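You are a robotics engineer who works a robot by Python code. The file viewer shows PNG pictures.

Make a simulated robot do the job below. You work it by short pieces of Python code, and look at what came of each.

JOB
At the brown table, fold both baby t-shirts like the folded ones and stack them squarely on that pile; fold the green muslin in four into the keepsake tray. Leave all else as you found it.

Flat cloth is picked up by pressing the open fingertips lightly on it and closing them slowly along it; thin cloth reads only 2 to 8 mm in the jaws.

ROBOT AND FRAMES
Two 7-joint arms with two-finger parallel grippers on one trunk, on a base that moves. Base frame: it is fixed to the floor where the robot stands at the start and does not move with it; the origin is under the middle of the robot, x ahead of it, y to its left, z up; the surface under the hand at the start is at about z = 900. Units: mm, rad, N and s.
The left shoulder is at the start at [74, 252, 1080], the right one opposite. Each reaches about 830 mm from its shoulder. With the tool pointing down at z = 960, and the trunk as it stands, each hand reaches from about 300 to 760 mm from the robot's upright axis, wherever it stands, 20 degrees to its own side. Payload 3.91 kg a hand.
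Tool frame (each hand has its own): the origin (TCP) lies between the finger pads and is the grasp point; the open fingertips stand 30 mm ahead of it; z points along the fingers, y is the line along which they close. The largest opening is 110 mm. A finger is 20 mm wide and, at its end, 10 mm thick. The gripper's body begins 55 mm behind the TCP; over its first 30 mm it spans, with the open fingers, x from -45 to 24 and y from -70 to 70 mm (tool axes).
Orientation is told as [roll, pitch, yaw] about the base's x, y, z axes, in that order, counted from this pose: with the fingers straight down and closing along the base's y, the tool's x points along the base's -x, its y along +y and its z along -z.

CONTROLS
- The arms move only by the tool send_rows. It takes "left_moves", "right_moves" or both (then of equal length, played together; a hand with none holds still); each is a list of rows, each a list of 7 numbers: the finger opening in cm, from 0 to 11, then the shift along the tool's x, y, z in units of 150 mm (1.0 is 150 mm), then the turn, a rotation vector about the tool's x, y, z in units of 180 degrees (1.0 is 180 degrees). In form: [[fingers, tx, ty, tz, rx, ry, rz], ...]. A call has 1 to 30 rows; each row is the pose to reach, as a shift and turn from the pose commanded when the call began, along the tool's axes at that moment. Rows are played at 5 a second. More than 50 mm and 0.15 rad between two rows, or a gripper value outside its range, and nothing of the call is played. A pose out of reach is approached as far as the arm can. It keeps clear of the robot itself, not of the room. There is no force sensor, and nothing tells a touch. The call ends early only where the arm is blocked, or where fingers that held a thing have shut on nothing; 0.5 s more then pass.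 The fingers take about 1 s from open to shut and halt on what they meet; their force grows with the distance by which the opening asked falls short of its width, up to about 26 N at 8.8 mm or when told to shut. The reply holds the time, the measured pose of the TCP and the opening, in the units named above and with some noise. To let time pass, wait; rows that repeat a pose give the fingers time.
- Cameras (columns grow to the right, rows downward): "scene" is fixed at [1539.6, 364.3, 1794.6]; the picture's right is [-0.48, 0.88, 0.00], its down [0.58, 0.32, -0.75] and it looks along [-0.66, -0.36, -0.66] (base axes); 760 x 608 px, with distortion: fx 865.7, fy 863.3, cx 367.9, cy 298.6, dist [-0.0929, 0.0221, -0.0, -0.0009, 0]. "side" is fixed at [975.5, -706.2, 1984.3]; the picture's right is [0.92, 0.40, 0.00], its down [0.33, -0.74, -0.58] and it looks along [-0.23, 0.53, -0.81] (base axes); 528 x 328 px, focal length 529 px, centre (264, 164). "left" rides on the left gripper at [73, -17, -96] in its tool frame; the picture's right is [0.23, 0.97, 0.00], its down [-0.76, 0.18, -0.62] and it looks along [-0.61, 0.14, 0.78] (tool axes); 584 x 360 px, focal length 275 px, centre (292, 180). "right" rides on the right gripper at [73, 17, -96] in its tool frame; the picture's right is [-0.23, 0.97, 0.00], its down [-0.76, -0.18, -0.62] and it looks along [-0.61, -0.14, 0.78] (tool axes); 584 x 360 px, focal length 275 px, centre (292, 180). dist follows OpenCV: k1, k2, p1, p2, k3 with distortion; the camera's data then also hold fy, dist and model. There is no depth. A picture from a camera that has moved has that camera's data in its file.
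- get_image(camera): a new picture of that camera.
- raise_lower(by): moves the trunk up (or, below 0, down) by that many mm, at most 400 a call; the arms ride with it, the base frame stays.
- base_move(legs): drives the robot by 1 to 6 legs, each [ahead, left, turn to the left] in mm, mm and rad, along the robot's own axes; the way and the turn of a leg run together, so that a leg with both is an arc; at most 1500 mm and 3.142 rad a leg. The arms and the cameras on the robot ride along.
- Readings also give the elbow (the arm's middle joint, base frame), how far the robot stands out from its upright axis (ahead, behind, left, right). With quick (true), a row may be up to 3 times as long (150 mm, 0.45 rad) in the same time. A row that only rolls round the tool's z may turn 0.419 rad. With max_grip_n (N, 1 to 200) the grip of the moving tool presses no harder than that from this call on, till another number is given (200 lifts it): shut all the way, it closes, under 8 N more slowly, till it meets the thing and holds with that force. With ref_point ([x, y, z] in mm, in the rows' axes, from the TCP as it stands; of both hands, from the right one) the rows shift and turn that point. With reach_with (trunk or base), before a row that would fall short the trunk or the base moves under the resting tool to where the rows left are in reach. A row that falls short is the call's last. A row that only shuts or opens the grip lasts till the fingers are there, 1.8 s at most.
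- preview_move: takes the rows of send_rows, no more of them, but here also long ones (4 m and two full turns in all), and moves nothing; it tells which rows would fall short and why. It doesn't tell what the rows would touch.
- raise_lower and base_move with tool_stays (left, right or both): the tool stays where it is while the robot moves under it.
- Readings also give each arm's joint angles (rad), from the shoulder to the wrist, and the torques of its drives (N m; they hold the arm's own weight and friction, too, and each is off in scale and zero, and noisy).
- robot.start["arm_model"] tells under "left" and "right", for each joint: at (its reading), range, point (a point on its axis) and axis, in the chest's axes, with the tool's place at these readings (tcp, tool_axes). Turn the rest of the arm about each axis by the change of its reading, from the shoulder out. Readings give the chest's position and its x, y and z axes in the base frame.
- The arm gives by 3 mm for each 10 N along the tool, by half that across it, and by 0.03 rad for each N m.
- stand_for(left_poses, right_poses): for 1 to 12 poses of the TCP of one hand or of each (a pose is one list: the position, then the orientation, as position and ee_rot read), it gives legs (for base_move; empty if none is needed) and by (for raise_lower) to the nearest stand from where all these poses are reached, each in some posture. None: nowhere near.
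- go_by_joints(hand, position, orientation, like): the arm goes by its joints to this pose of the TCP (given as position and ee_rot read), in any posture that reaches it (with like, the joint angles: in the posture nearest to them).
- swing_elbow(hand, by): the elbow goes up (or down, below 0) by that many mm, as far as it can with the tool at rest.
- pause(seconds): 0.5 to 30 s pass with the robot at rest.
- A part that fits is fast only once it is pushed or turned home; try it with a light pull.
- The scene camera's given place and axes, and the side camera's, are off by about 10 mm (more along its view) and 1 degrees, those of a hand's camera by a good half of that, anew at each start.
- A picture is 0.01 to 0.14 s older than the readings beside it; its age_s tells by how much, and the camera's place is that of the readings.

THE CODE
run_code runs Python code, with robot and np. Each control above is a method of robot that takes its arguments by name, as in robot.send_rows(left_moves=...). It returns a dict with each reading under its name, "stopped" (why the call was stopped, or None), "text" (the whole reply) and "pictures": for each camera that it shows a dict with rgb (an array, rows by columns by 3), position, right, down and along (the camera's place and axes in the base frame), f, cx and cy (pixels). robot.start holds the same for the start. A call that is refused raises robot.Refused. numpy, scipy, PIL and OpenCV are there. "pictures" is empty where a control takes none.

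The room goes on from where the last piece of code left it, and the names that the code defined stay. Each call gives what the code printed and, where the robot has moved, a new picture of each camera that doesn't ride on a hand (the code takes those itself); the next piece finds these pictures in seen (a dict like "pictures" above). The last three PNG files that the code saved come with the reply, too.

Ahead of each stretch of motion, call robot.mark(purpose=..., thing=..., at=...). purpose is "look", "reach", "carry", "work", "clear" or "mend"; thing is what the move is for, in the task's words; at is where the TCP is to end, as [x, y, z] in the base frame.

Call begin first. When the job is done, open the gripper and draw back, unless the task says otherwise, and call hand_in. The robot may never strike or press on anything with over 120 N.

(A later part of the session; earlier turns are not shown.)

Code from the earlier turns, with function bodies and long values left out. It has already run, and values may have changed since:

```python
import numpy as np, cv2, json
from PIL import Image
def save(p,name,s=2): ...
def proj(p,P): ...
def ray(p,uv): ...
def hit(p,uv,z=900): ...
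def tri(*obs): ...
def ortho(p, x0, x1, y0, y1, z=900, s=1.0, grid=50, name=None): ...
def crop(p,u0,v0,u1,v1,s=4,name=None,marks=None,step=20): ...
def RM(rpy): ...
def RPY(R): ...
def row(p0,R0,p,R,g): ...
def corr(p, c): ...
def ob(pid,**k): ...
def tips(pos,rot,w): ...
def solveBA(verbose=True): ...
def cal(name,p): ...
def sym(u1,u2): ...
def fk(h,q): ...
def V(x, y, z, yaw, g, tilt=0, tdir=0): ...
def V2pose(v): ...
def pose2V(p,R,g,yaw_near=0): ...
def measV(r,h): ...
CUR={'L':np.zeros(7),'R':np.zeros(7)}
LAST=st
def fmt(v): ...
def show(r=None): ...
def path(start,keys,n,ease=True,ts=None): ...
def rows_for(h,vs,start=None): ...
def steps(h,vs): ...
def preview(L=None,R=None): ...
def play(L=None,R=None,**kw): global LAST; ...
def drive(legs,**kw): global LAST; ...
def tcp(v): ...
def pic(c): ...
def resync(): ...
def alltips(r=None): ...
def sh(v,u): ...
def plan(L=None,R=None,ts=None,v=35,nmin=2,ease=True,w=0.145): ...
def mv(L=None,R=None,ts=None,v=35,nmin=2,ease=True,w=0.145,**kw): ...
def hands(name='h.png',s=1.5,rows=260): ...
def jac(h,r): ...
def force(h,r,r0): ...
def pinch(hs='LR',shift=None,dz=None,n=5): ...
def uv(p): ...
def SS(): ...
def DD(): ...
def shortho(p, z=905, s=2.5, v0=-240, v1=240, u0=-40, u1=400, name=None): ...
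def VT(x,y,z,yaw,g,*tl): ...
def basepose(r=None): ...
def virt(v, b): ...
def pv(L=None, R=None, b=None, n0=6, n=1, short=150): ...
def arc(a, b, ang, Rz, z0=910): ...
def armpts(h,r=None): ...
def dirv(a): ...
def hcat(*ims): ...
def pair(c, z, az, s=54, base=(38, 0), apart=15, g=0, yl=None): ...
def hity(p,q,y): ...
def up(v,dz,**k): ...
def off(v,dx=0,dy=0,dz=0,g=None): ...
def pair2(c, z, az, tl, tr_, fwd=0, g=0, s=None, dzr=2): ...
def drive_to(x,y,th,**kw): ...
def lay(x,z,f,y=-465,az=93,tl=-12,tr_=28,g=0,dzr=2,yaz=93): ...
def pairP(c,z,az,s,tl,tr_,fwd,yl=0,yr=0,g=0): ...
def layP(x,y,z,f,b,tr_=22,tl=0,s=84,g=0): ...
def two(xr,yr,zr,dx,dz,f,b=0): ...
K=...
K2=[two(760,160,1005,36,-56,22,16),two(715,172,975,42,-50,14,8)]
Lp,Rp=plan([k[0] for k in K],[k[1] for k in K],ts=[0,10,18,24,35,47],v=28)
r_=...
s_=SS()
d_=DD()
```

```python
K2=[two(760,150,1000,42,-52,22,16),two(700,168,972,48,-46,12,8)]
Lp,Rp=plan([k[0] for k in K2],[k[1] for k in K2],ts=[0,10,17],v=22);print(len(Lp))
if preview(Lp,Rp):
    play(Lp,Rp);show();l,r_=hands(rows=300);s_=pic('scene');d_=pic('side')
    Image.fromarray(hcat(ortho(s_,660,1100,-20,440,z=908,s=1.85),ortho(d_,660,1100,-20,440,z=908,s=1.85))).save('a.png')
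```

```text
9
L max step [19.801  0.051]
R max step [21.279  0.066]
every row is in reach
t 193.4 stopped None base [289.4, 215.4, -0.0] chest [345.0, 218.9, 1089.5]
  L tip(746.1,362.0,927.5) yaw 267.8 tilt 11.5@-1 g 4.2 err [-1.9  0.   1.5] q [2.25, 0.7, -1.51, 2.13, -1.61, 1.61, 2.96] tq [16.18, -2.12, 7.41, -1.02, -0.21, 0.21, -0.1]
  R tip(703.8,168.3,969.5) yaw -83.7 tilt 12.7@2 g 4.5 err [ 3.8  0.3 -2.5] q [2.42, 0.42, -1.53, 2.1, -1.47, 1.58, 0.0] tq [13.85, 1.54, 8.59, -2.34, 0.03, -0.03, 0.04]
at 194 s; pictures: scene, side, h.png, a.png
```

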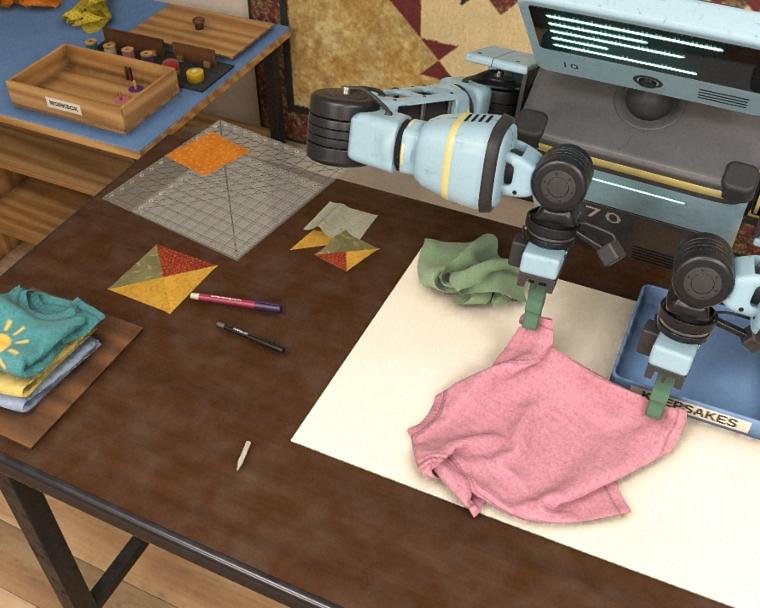

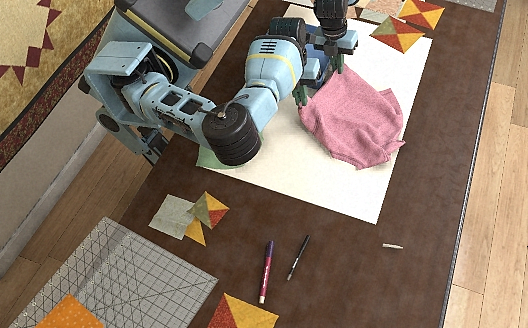

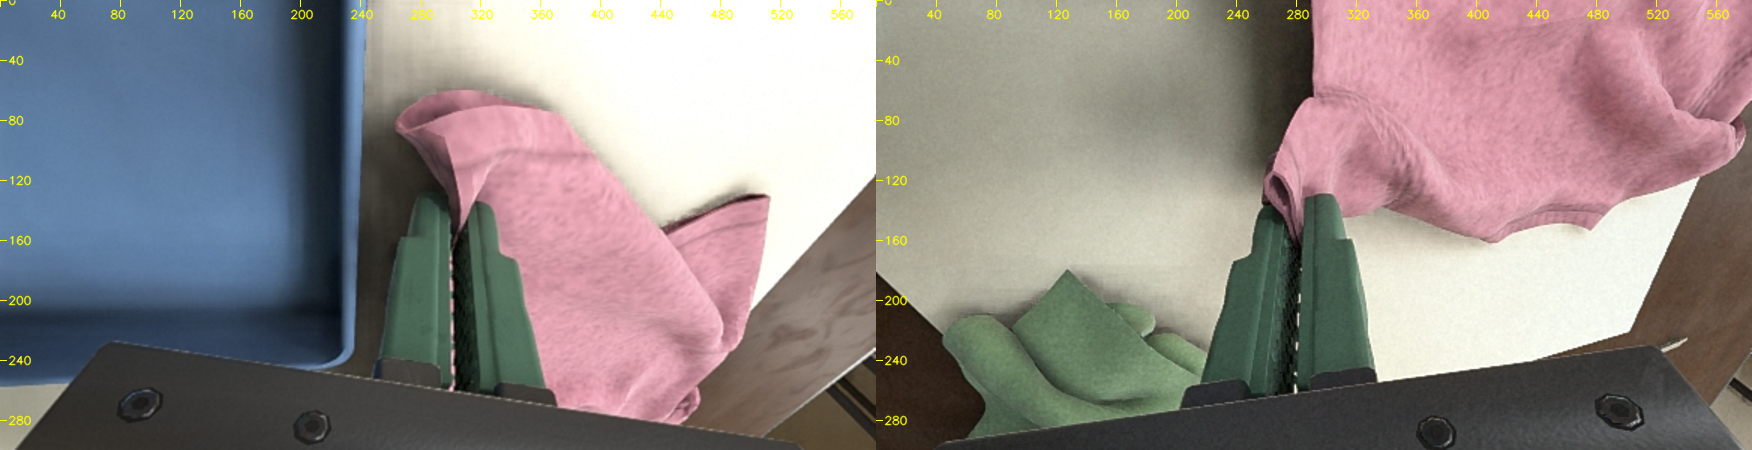

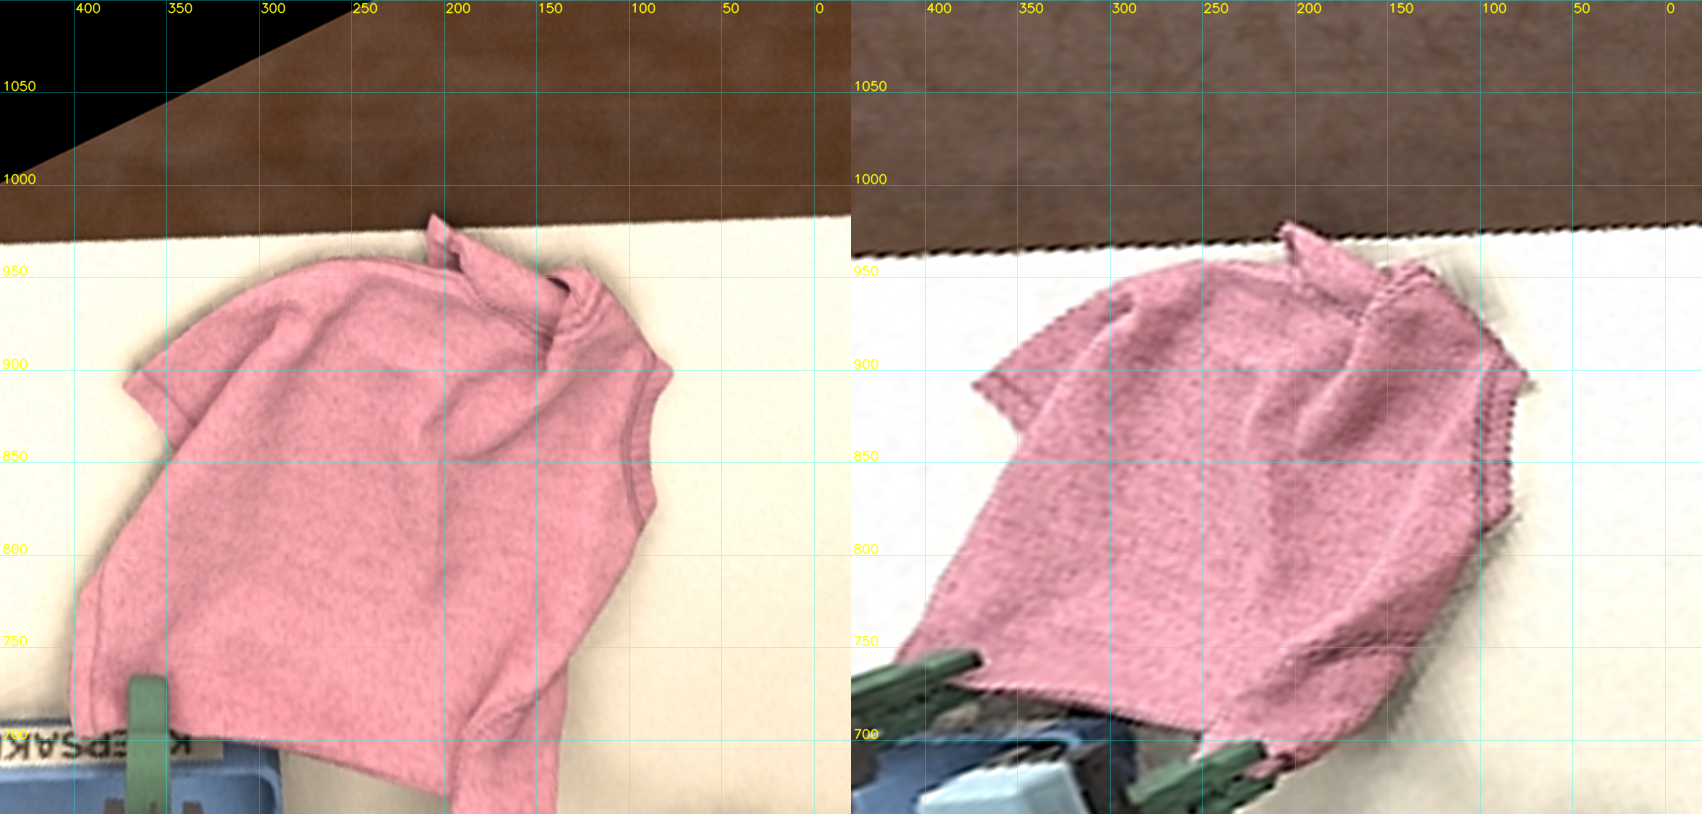

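```python
robot.mark(purpose='reach',thing='pink baby t-shirt: far hem corner',at=[891,351,950])
a=CUR['L'].copy();b=CUR['R'].copy()
Lk=[V(750,362,916,266,0,8,0),V(750,362,915,266,24,8,0),V(750,362,917,266,24,8,0)]
Rk=[V(696,168,950,-86,0,10,0),V(692,168,940,-88,0,8,0),V(690,168,934,-88,0,8,0)]
Lp=Lk+path(Lk[-1],[V(752,362,960,250,26,6,0),V(830,358,985,185,30,3,0),V(891,351,945,130,30),V(891,351,930,127,30)],22,ts=[0,3,10.5,17,18.5])
Rp=Rk+[Rk[-1]]*22
print(steps('L',Lp))
if preview(Lp,Rp):
    play(Lp,Rp);show();l,r_=hands(rows=300);r0=LAST
```

```text
(np.float64(14.464728516888), 0.17898601985290555)
L max step [14.465  0.179]
R max step [22.002  0.049]
every row is in reach
Traceback (most recent call last):
  File "code89", line 10, in <module>
    play(Lp,Rp);show();l,r_=hands(rows=300);r0=LAST
    ~~~~^^^^^^^
  File "code7", line 55, in play
    a,b=steps(h,vs); assert len(vs)==n and (kw.get('quick') or (a<=50 and b<=0.15)),(h,a,b,len(vs),n)
                            ^^^^^^^^^^^^^^^^^^^^^^^^^^^^^^^^^^^^^^^^^^^^^^^^^^^^^^^
AssertionError: ('L', np.float64(14.464728516888), 0.17898601985290555, 25, 25)
at 194 s; pictures: scene, side
```

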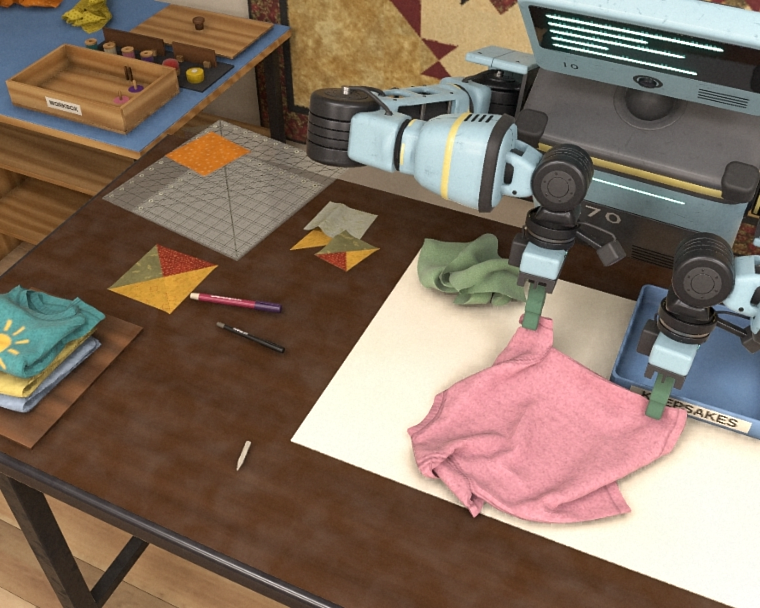

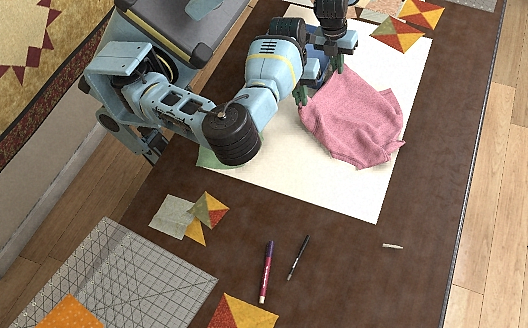

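```python
Lp=Lk+path(Lk[-1],[V(752,362,960,250,26,6,0),V(830,358,985,185,30,3,0),V(891,351,945,130,30),V(891,351,930,127,30)],27,ts=[0,3,10.5,17,18.5])
Rp=Rk+[Rk[-1]]*27
print(steps('L',Lp))
play(Lp,Rp);resync();show();l,r_=hands(rows=300);r0=LAST
```

```text
(np.float64(11.767420790094954), 0.14615388614134317)
t 200.0 stopped None base [289.5, 215.4, -0.0] chest [345.1, 218.7, 1089.1]
  L tip(888.8,350.1,930.6) yaw 126.8 tilt 0.6@172 g 30.2 err [0. 0. 0.] q [2.18, 0.39, -1.45, 1.29, -1.55, 1.73, -0.02] tq [22.2, -0.66, 8.19, 0.76, -0.23, 0.08, 0.1]
  R tip(694.6,168.0,931.5) yaw -87.6 tilt 9.0@2 g 4.5 err [0. 0. 0.] q [2.37, 0.42, -1.59, 2.12, -1.49, 1.53, 0.09] tq [14.51, 1.02, 8.75, -1.92, 0.04, 0.03, 0.08]
at 200 s; pictures: scene, side, h.png
```

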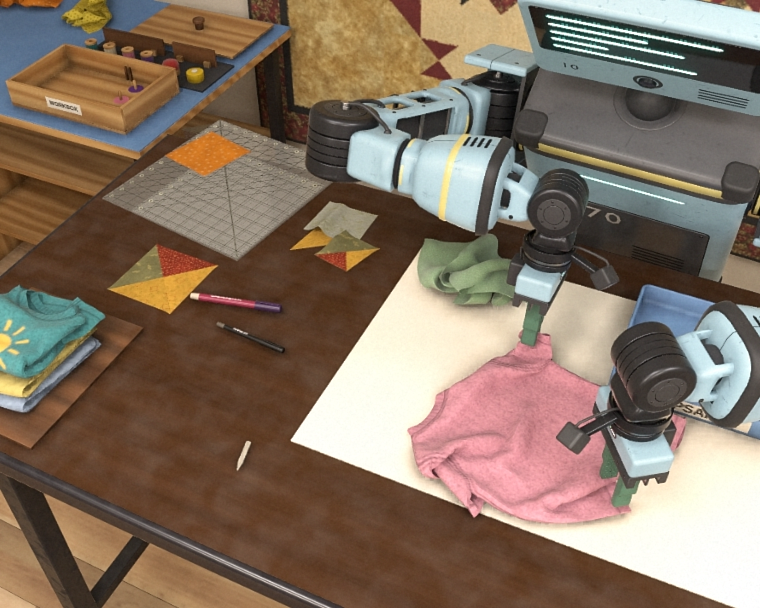

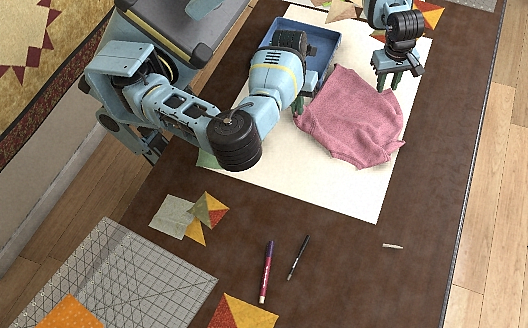

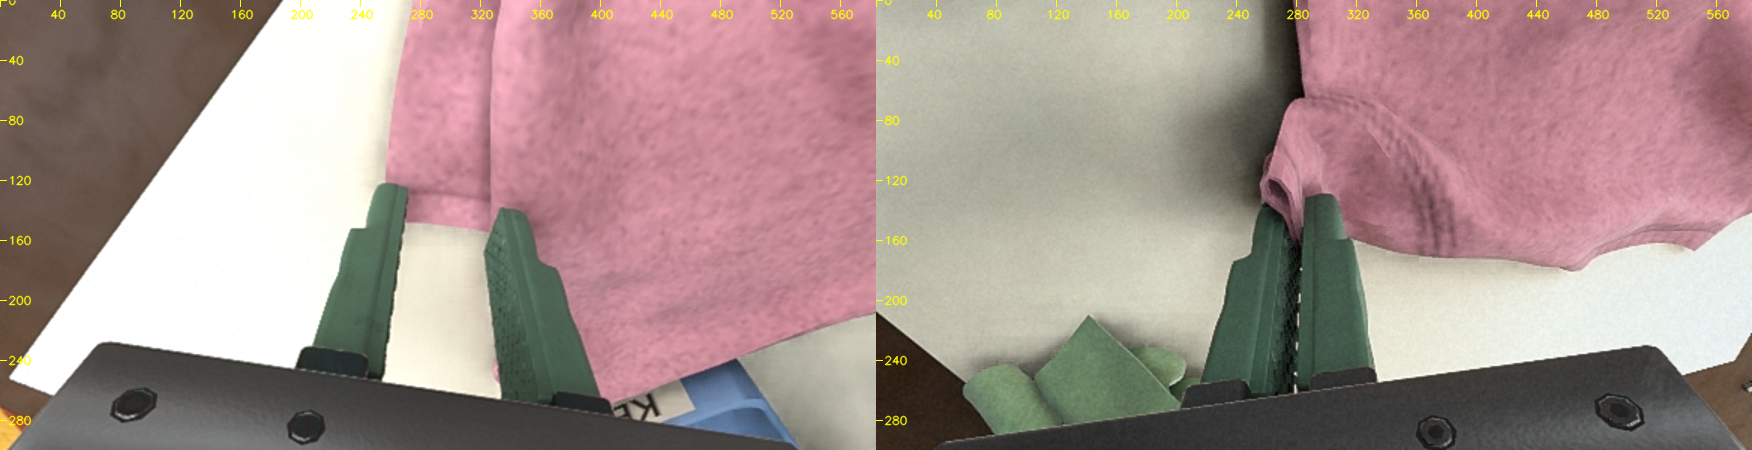

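```python
E1=hit(l,(256,120),905)[:2];E2=hit(l,(262,60),905)[:2];Hm=hit(l,(280,149),905)[:2];print(E1,E2,Hm,hit(l,(327,140),918),hit(l,(327,140),928))
n=dirv(37);t=dirv(-53)
c=n*(E1@n-11)+t*(Hm@t+14);print(c)
robot.mark(purpose='work',thing='pink baby t-shirt: pull the far hem corner out',at=[955,369,965])
mv([V(*c,920,127,28),V(*c,902.5,127,28)],None,ts=[0,1,2],v=9);show();print(force('L',LAST,r0))
l1=pic('left')
pinch('L',shift={'L':-3*n},n=3);show()
l2=pic('left')
if LAST['left_gripper_width']>1.5:
    mv([V(c[0]+14,c[1]+12,925,118,0),V(940,370,935,100,0),V(958,372,930,92,0)],[V(696,168,928,-88,0,6,0),V(697,168,925,-88,0,6,0),V(698,168,922,-88,0,6,0)],ts=range(4),v=14);show()
Image.fromarray(hcat(crop(l1,160,0,460,260,2),crop(l2,160,0,460,260,2))).save('b.png')
s_=pic('scene');d_=pic('side')
Image.fromarray(hcat(ortho(s_,660,1100,-20,440,z=908,s=1.85),ortho(d_,660,1100,-20,440,z=908,s=1.85))).save('a.png')
```

```text
[906.77571219 367.12620934] [928.945634   340.70318564] [882.35471029 369.72442481] [875.34812267 339.28703126 918.        ] [880.78616194 336.61814386 928.        ]
[896.32251864 362.72002415]
t 201.5 stopped None base [289.4, 215.4, -0.0] chest [344.7, 218.7, 1089.2]
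  L tip(896.3,362.7,905.3) yaw 126.8 tilt 0.5@-179 g 27.2 err [ 0.  -0.   2.8] q [2.14, 0.41, -1.47, 1.28, -1.57, 1.69, -0.06] tq [18.93, -1.63, 6.45, 0.68, -0.04, 0.13, -0.05]
  R tip(694.2,168.0,931.6) yaw -87.6 tilt 9.0@2 g 4.5 err [-0.4  0.   0.1] q [2.37, 0.42, -1.59, 2.12, -1.49, 1.53, 0.09] tq [14.39, 0.75, 8.28, -1.79, 0.01, 0.01, 0.05]
[-0.2  1.5  6.2]
t 203.1 stopped None base [289.5, 215.4, -0.0] chest [344.7, 218.6, 1089.1]
  L tip(894.0,360.7,905.3) yaw 126.8 tilt 0.2@-143 g 2.7 err [ 0.1 -0.2  2.8] q [2.14, 0.42, -1.46, 1.3, -1.58, 1.69, -0.04] tq [18.76, -1.2, 6.76, 0.63, 0.02, 0.14, -0.06]
  R tip(694.2,167.9,931.7) yaw -87.6 tilt 9.0@2 g 4.5 err [-0.4 -0.1  0.2] q [2.37, 0.42, -1.59, 2.12, -1.49, 1.53, 0.09] tq [14.65, 0.91, 8.38, -1.55, 0.0, 0.03, 0.04]
t 205.7 stopped None base [289.5, 215.4, -0.0] chest [345.1, 218.8, 1089.1]
  L tip(957.6,371.6,928.7) yaw 92.1 tilt 0.5@-165 g 2.7 err [-0.4 -0.4 -1.3] q [2.19, 0.24, -1.47, 0.83, -1.59, 1.72, -0.93] tq [23.6, -0.47, 6.02, 0.76, -0.22, 0.03, -0.02]
  R tip(698.3,168.4,921.9) yaw -87.6 tilt 6.9@2 g 4.5 err [ 0.3  0.4 -0.1] q [2.34, 0.42, -1.6, 2.09, -1.48, 1.53, 0.05] tq [14.51, 1.05, 8.44, -1.67, 0.06, 0.05, 0.02]
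at 206 s; pictures: scene, side, b.png, a.png
```

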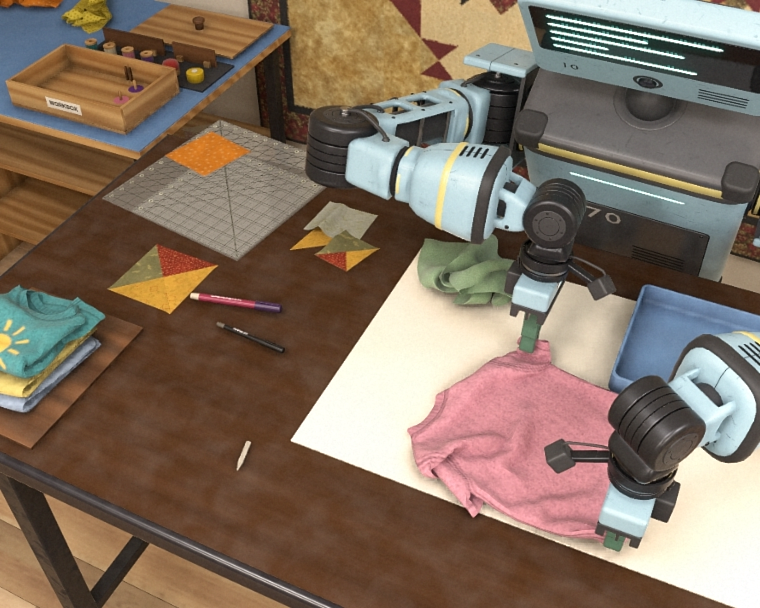

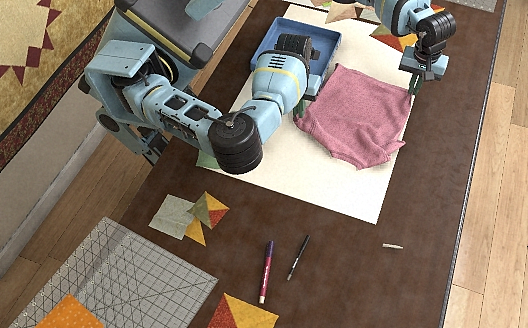

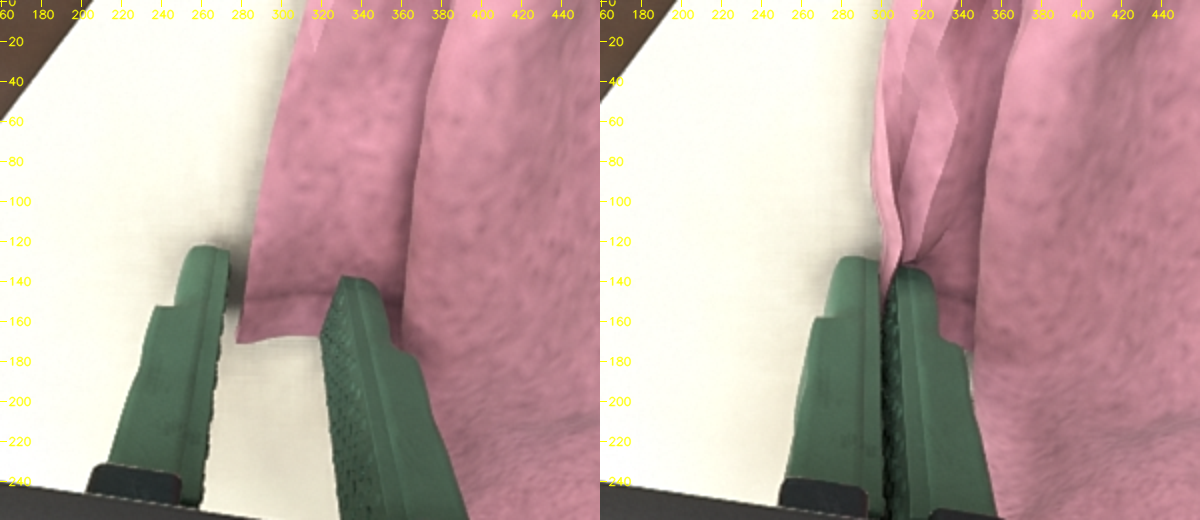

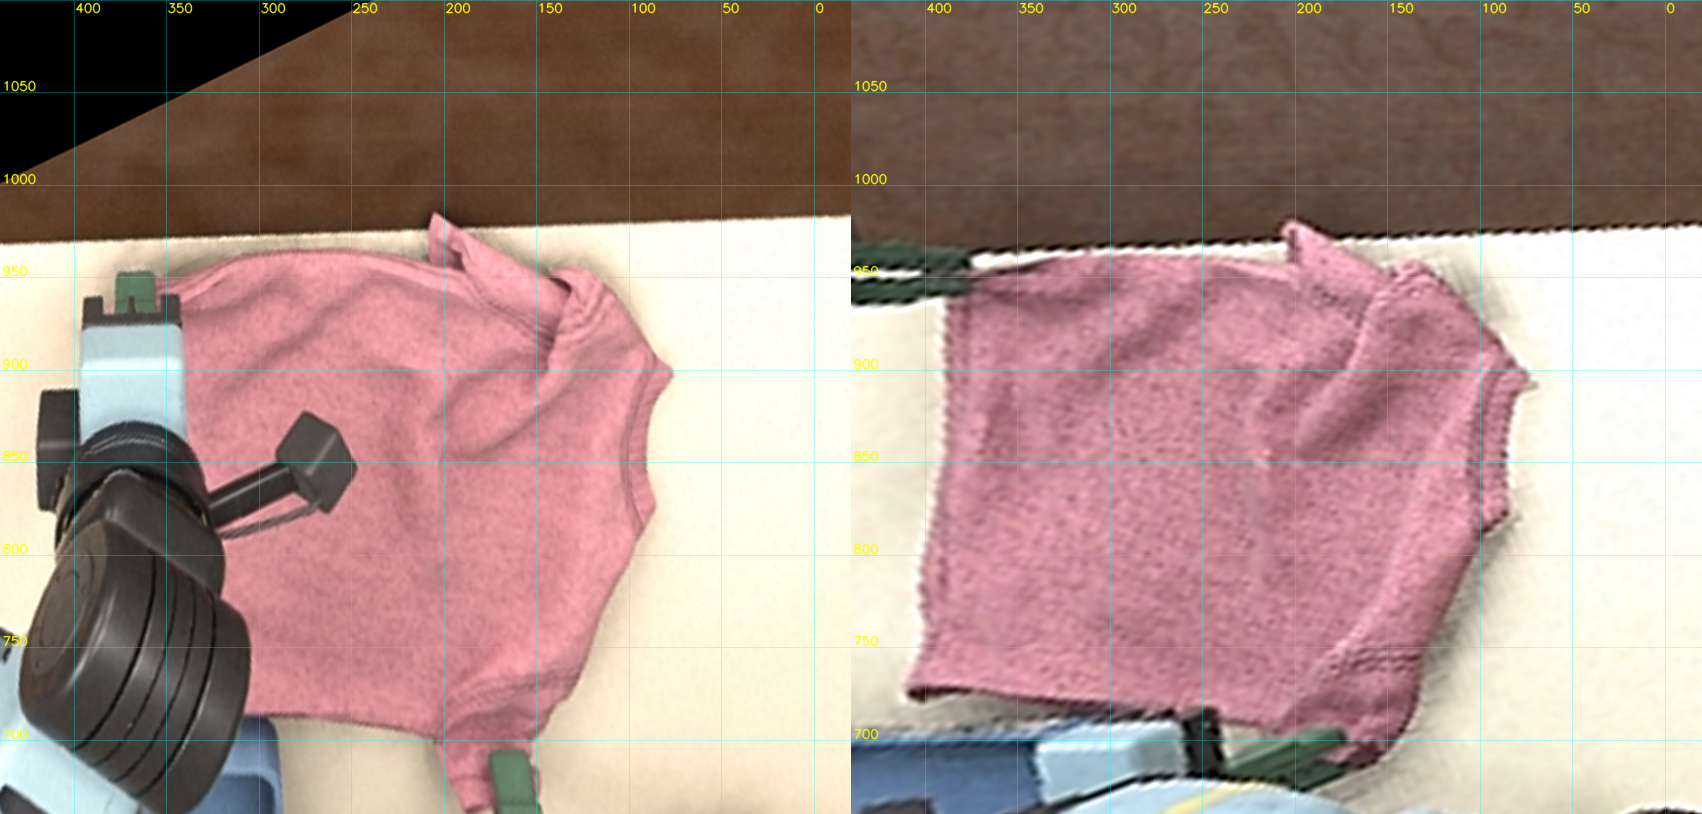

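```python
show()
print(basepose())
s=pic('scene'); d=pic('side')
import inspect
from PIL import Image
Image.fromarray(s['rgb']).resize((1520,1216)).save('a.png')
Image.fromarray(d['rgb']).resize((1584,984)).save('b.png')
l,r_=hands('c.png')
```

```text
t 205.7 stopped None base [289.5, 215.4, -0.0] chest [345.1, 218.8, 1089.1]
  L tip(957.6,371.6,928.7) yaw 92.1 tilt 0.5@-165 g 2.7 err [-0.4 -0.4 -1.3] q [2.19, 0.24, -1.47, 0.83, -1.59, 1.72, -0.93] tq [23.6, -0.47, 6.02, 0.76, -0.22, 0.03, -0.02]
  R tip(698.3,168.4,921.9) yaw -87.6 tilt 6.9@2 g 4.5 err [ 0.3  0.4 -0.1] q [2.34, 0.42, -1.6, 2.09, -1.48, 1.53, 0.05] tq [14.51, 1.05, 8.44, -1.67, 0.06, 0.05, 0.02]
[287.9 218.8  -0. ]
at 206 s; pictures: a.png, b.png, c.png
```

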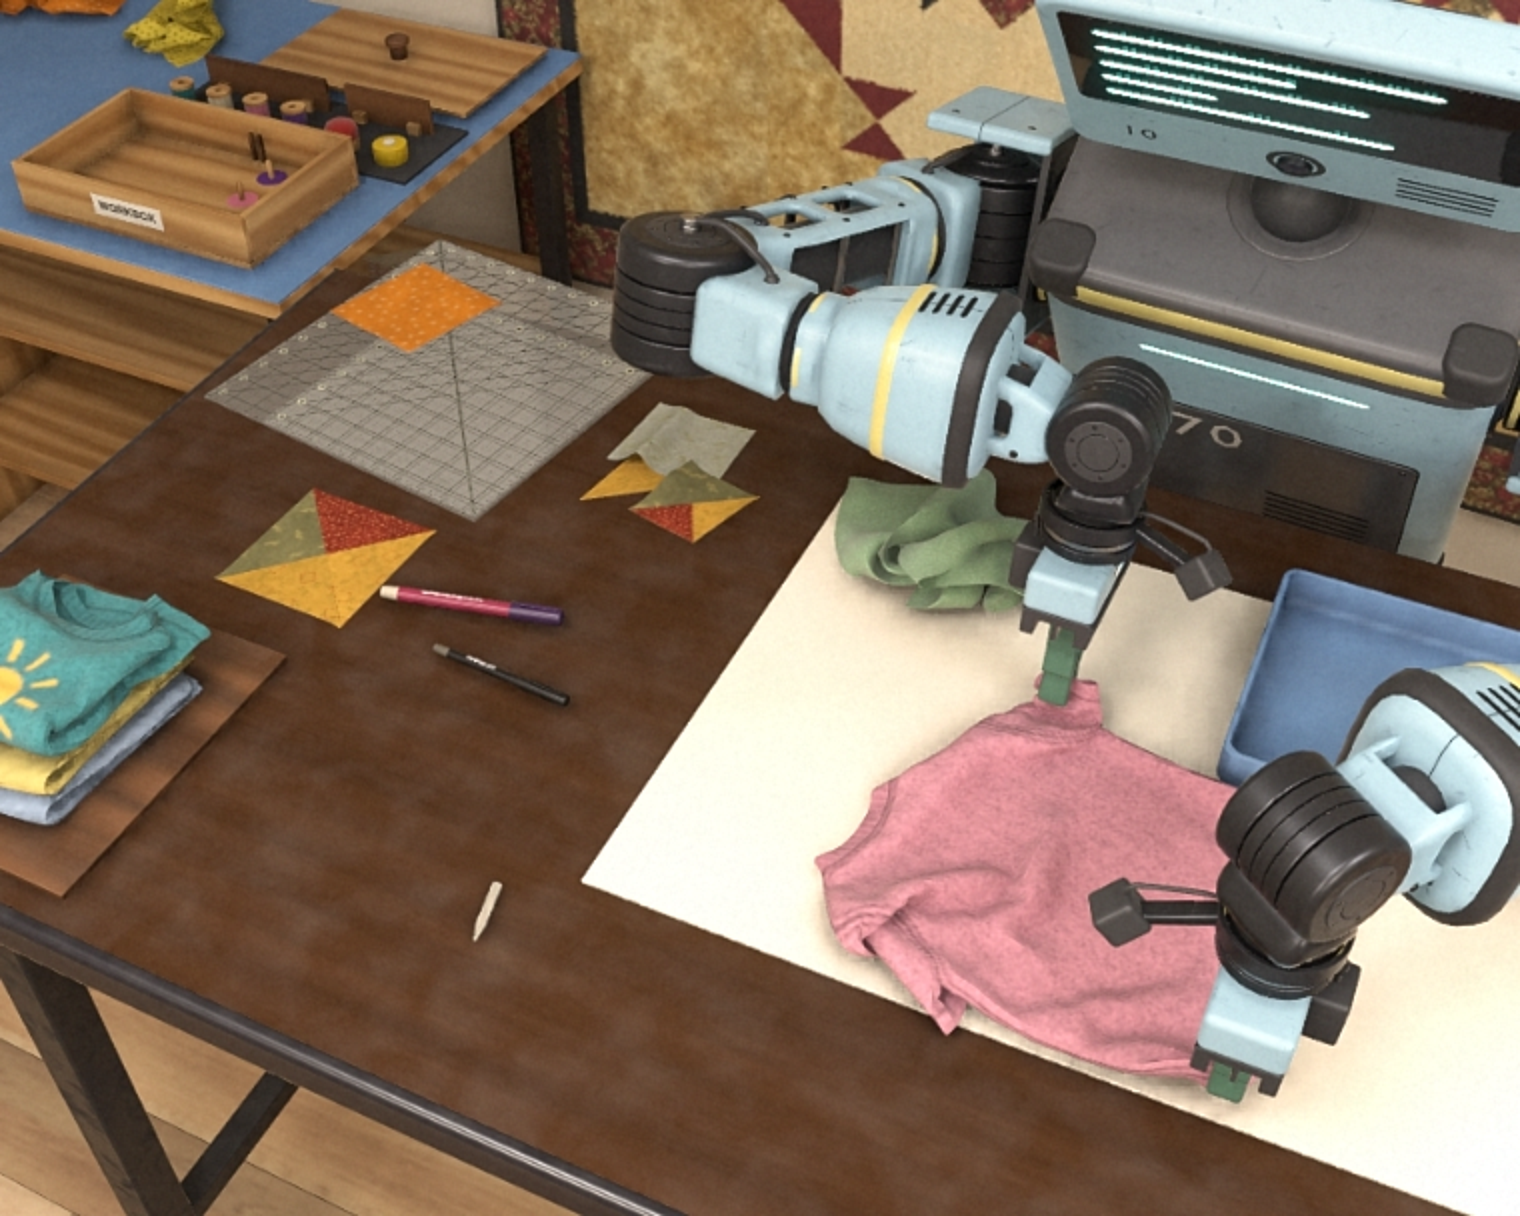

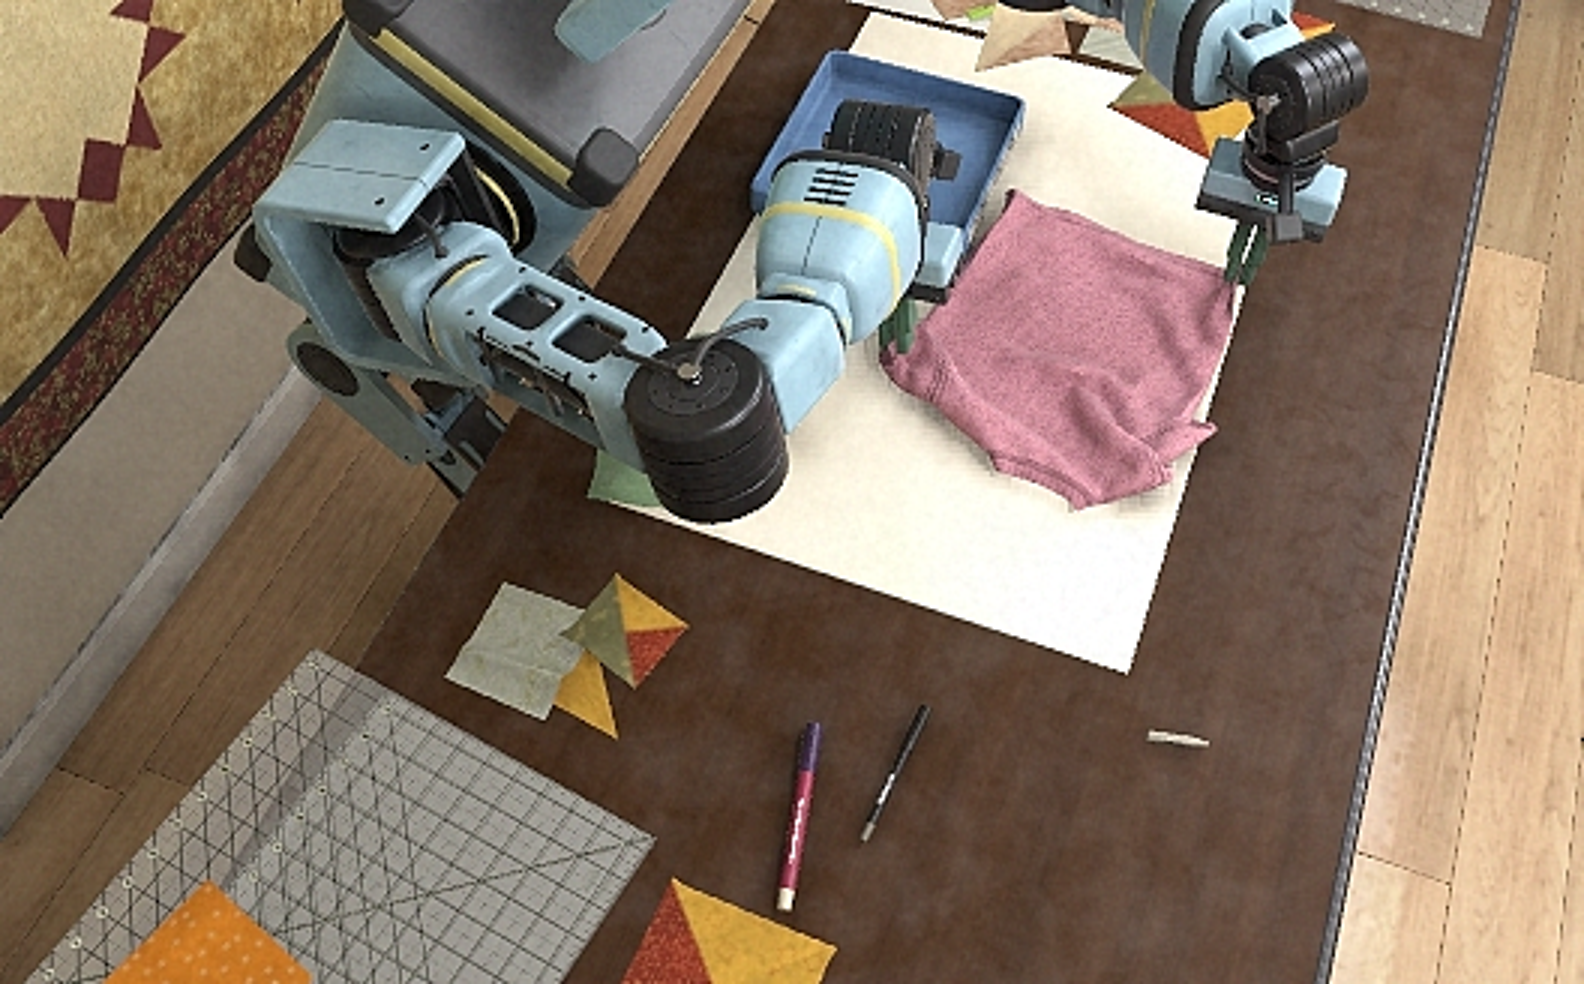

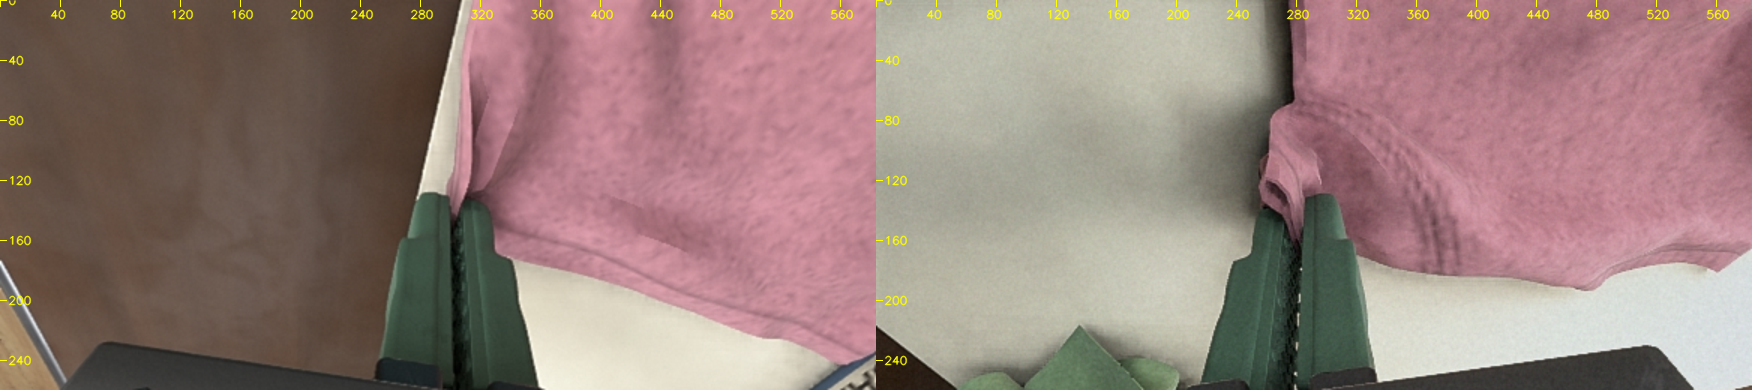

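```python
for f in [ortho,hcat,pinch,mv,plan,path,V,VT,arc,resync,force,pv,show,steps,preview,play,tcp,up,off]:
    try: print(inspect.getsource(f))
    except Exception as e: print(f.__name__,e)
a=ortho(s,620,1100,0,480,z=908,s=1.8); b=ortho(d,620,1100,0,480,z=908,s=1.8)
print(type(a))
```

```text
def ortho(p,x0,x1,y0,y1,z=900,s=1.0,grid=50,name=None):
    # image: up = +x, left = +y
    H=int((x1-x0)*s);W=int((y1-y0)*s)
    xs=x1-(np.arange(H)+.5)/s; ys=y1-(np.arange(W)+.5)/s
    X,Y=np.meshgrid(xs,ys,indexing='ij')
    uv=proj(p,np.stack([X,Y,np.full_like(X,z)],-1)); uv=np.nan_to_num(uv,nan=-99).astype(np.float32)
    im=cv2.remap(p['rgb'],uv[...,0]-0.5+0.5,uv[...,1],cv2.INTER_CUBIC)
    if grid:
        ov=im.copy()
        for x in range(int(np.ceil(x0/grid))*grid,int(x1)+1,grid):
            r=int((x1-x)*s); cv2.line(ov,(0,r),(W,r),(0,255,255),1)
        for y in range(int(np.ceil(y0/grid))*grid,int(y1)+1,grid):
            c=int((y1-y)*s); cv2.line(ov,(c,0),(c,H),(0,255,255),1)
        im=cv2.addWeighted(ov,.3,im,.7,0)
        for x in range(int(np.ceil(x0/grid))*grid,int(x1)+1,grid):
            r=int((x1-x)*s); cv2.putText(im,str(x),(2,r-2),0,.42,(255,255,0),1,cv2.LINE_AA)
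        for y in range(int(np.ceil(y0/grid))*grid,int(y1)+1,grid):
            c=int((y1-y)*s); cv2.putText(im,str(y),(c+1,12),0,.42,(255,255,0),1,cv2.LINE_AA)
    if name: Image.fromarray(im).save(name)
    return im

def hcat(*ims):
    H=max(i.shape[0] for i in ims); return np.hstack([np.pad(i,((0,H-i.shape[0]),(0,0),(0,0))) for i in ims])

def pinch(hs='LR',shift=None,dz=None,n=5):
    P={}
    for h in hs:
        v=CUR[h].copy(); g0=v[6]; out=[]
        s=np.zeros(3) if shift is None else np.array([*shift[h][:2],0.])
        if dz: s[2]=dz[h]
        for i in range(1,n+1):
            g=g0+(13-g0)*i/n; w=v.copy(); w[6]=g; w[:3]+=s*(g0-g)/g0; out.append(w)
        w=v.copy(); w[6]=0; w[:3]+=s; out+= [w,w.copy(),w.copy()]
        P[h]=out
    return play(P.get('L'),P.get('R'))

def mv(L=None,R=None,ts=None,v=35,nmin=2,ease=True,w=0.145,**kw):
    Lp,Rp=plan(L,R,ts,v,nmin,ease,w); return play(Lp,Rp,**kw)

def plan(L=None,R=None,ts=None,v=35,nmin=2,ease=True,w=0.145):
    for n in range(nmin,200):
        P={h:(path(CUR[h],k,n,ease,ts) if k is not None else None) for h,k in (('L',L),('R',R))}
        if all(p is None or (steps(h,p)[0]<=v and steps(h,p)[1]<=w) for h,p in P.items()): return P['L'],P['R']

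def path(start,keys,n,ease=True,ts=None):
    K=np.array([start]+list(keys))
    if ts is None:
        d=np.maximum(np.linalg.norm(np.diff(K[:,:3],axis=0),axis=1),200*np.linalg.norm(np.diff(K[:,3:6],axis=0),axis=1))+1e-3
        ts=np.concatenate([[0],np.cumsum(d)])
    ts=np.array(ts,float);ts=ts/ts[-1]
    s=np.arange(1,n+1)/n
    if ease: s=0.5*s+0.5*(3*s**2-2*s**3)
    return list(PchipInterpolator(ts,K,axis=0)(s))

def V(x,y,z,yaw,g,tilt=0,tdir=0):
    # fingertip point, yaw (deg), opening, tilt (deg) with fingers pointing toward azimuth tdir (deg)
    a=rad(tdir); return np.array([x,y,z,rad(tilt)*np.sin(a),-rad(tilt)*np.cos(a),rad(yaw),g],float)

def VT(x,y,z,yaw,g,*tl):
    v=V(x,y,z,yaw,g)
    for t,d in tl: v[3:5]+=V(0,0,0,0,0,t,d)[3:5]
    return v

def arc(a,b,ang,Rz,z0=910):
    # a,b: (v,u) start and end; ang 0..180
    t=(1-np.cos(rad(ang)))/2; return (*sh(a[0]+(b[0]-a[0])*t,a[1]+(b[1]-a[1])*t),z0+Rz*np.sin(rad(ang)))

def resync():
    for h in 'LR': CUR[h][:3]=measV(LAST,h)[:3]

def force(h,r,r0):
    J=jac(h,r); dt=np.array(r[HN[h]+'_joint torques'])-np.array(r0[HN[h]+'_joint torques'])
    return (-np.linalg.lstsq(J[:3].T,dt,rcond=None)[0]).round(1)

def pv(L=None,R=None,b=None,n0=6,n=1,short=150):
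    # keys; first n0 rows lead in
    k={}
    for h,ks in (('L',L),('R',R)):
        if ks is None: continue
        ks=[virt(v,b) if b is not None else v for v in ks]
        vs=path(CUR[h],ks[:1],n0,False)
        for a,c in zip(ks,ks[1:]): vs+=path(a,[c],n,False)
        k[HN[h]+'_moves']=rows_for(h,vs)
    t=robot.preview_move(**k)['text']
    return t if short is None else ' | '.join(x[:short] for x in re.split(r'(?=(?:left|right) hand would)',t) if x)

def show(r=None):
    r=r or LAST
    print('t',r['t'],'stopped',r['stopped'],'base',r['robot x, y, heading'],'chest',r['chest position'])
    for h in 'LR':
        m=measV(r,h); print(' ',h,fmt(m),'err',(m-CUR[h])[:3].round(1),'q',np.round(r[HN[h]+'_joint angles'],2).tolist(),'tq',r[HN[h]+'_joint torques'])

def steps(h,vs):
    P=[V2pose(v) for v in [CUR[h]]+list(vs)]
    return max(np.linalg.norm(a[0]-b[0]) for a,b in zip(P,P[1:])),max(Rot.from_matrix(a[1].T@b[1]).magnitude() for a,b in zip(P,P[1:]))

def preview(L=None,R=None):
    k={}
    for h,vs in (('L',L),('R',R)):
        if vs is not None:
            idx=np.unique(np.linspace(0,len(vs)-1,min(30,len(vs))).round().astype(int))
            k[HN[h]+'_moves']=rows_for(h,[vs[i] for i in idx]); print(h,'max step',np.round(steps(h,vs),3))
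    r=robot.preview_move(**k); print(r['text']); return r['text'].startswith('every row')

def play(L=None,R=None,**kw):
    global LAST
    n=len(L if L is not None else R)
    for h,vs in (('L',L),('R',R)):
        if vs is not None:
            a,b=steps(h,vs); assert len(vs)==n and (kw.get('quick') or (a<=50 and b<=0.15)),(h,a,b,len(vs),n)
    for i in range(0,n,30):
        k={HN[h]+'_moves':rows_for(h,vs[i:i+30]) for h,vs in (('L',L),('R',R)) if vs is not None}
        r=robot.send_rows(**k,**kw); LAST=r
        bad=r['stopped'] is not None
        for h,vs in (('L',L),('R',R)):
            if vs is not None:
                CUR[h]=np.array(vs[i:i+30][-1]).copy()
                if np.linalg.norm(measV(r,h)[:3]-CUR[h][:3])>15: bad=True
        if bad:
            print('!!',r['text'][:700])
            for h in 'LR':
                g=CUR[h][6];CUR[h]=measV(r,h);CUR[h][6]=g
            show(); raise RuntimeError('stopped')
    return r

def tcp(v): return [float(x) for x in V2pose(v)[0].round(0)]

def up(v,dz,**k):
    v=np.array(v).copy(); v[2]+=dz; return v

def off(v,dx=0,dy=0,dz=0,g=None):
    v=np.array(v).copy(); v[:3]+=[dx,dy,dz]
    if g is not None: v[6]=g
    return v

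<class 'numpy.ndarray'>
at 206 s; pictures: none, as the robot has not moved
```

```python
Image.fromarray(hcat(a,b)).save('a.png')
crop(s,390,400,520,540,7,'b.png')
crop(d,340,110,420,180,11,'c.png')
```

```text
at 206 s; pictures: a.png, b.png, c.png
```

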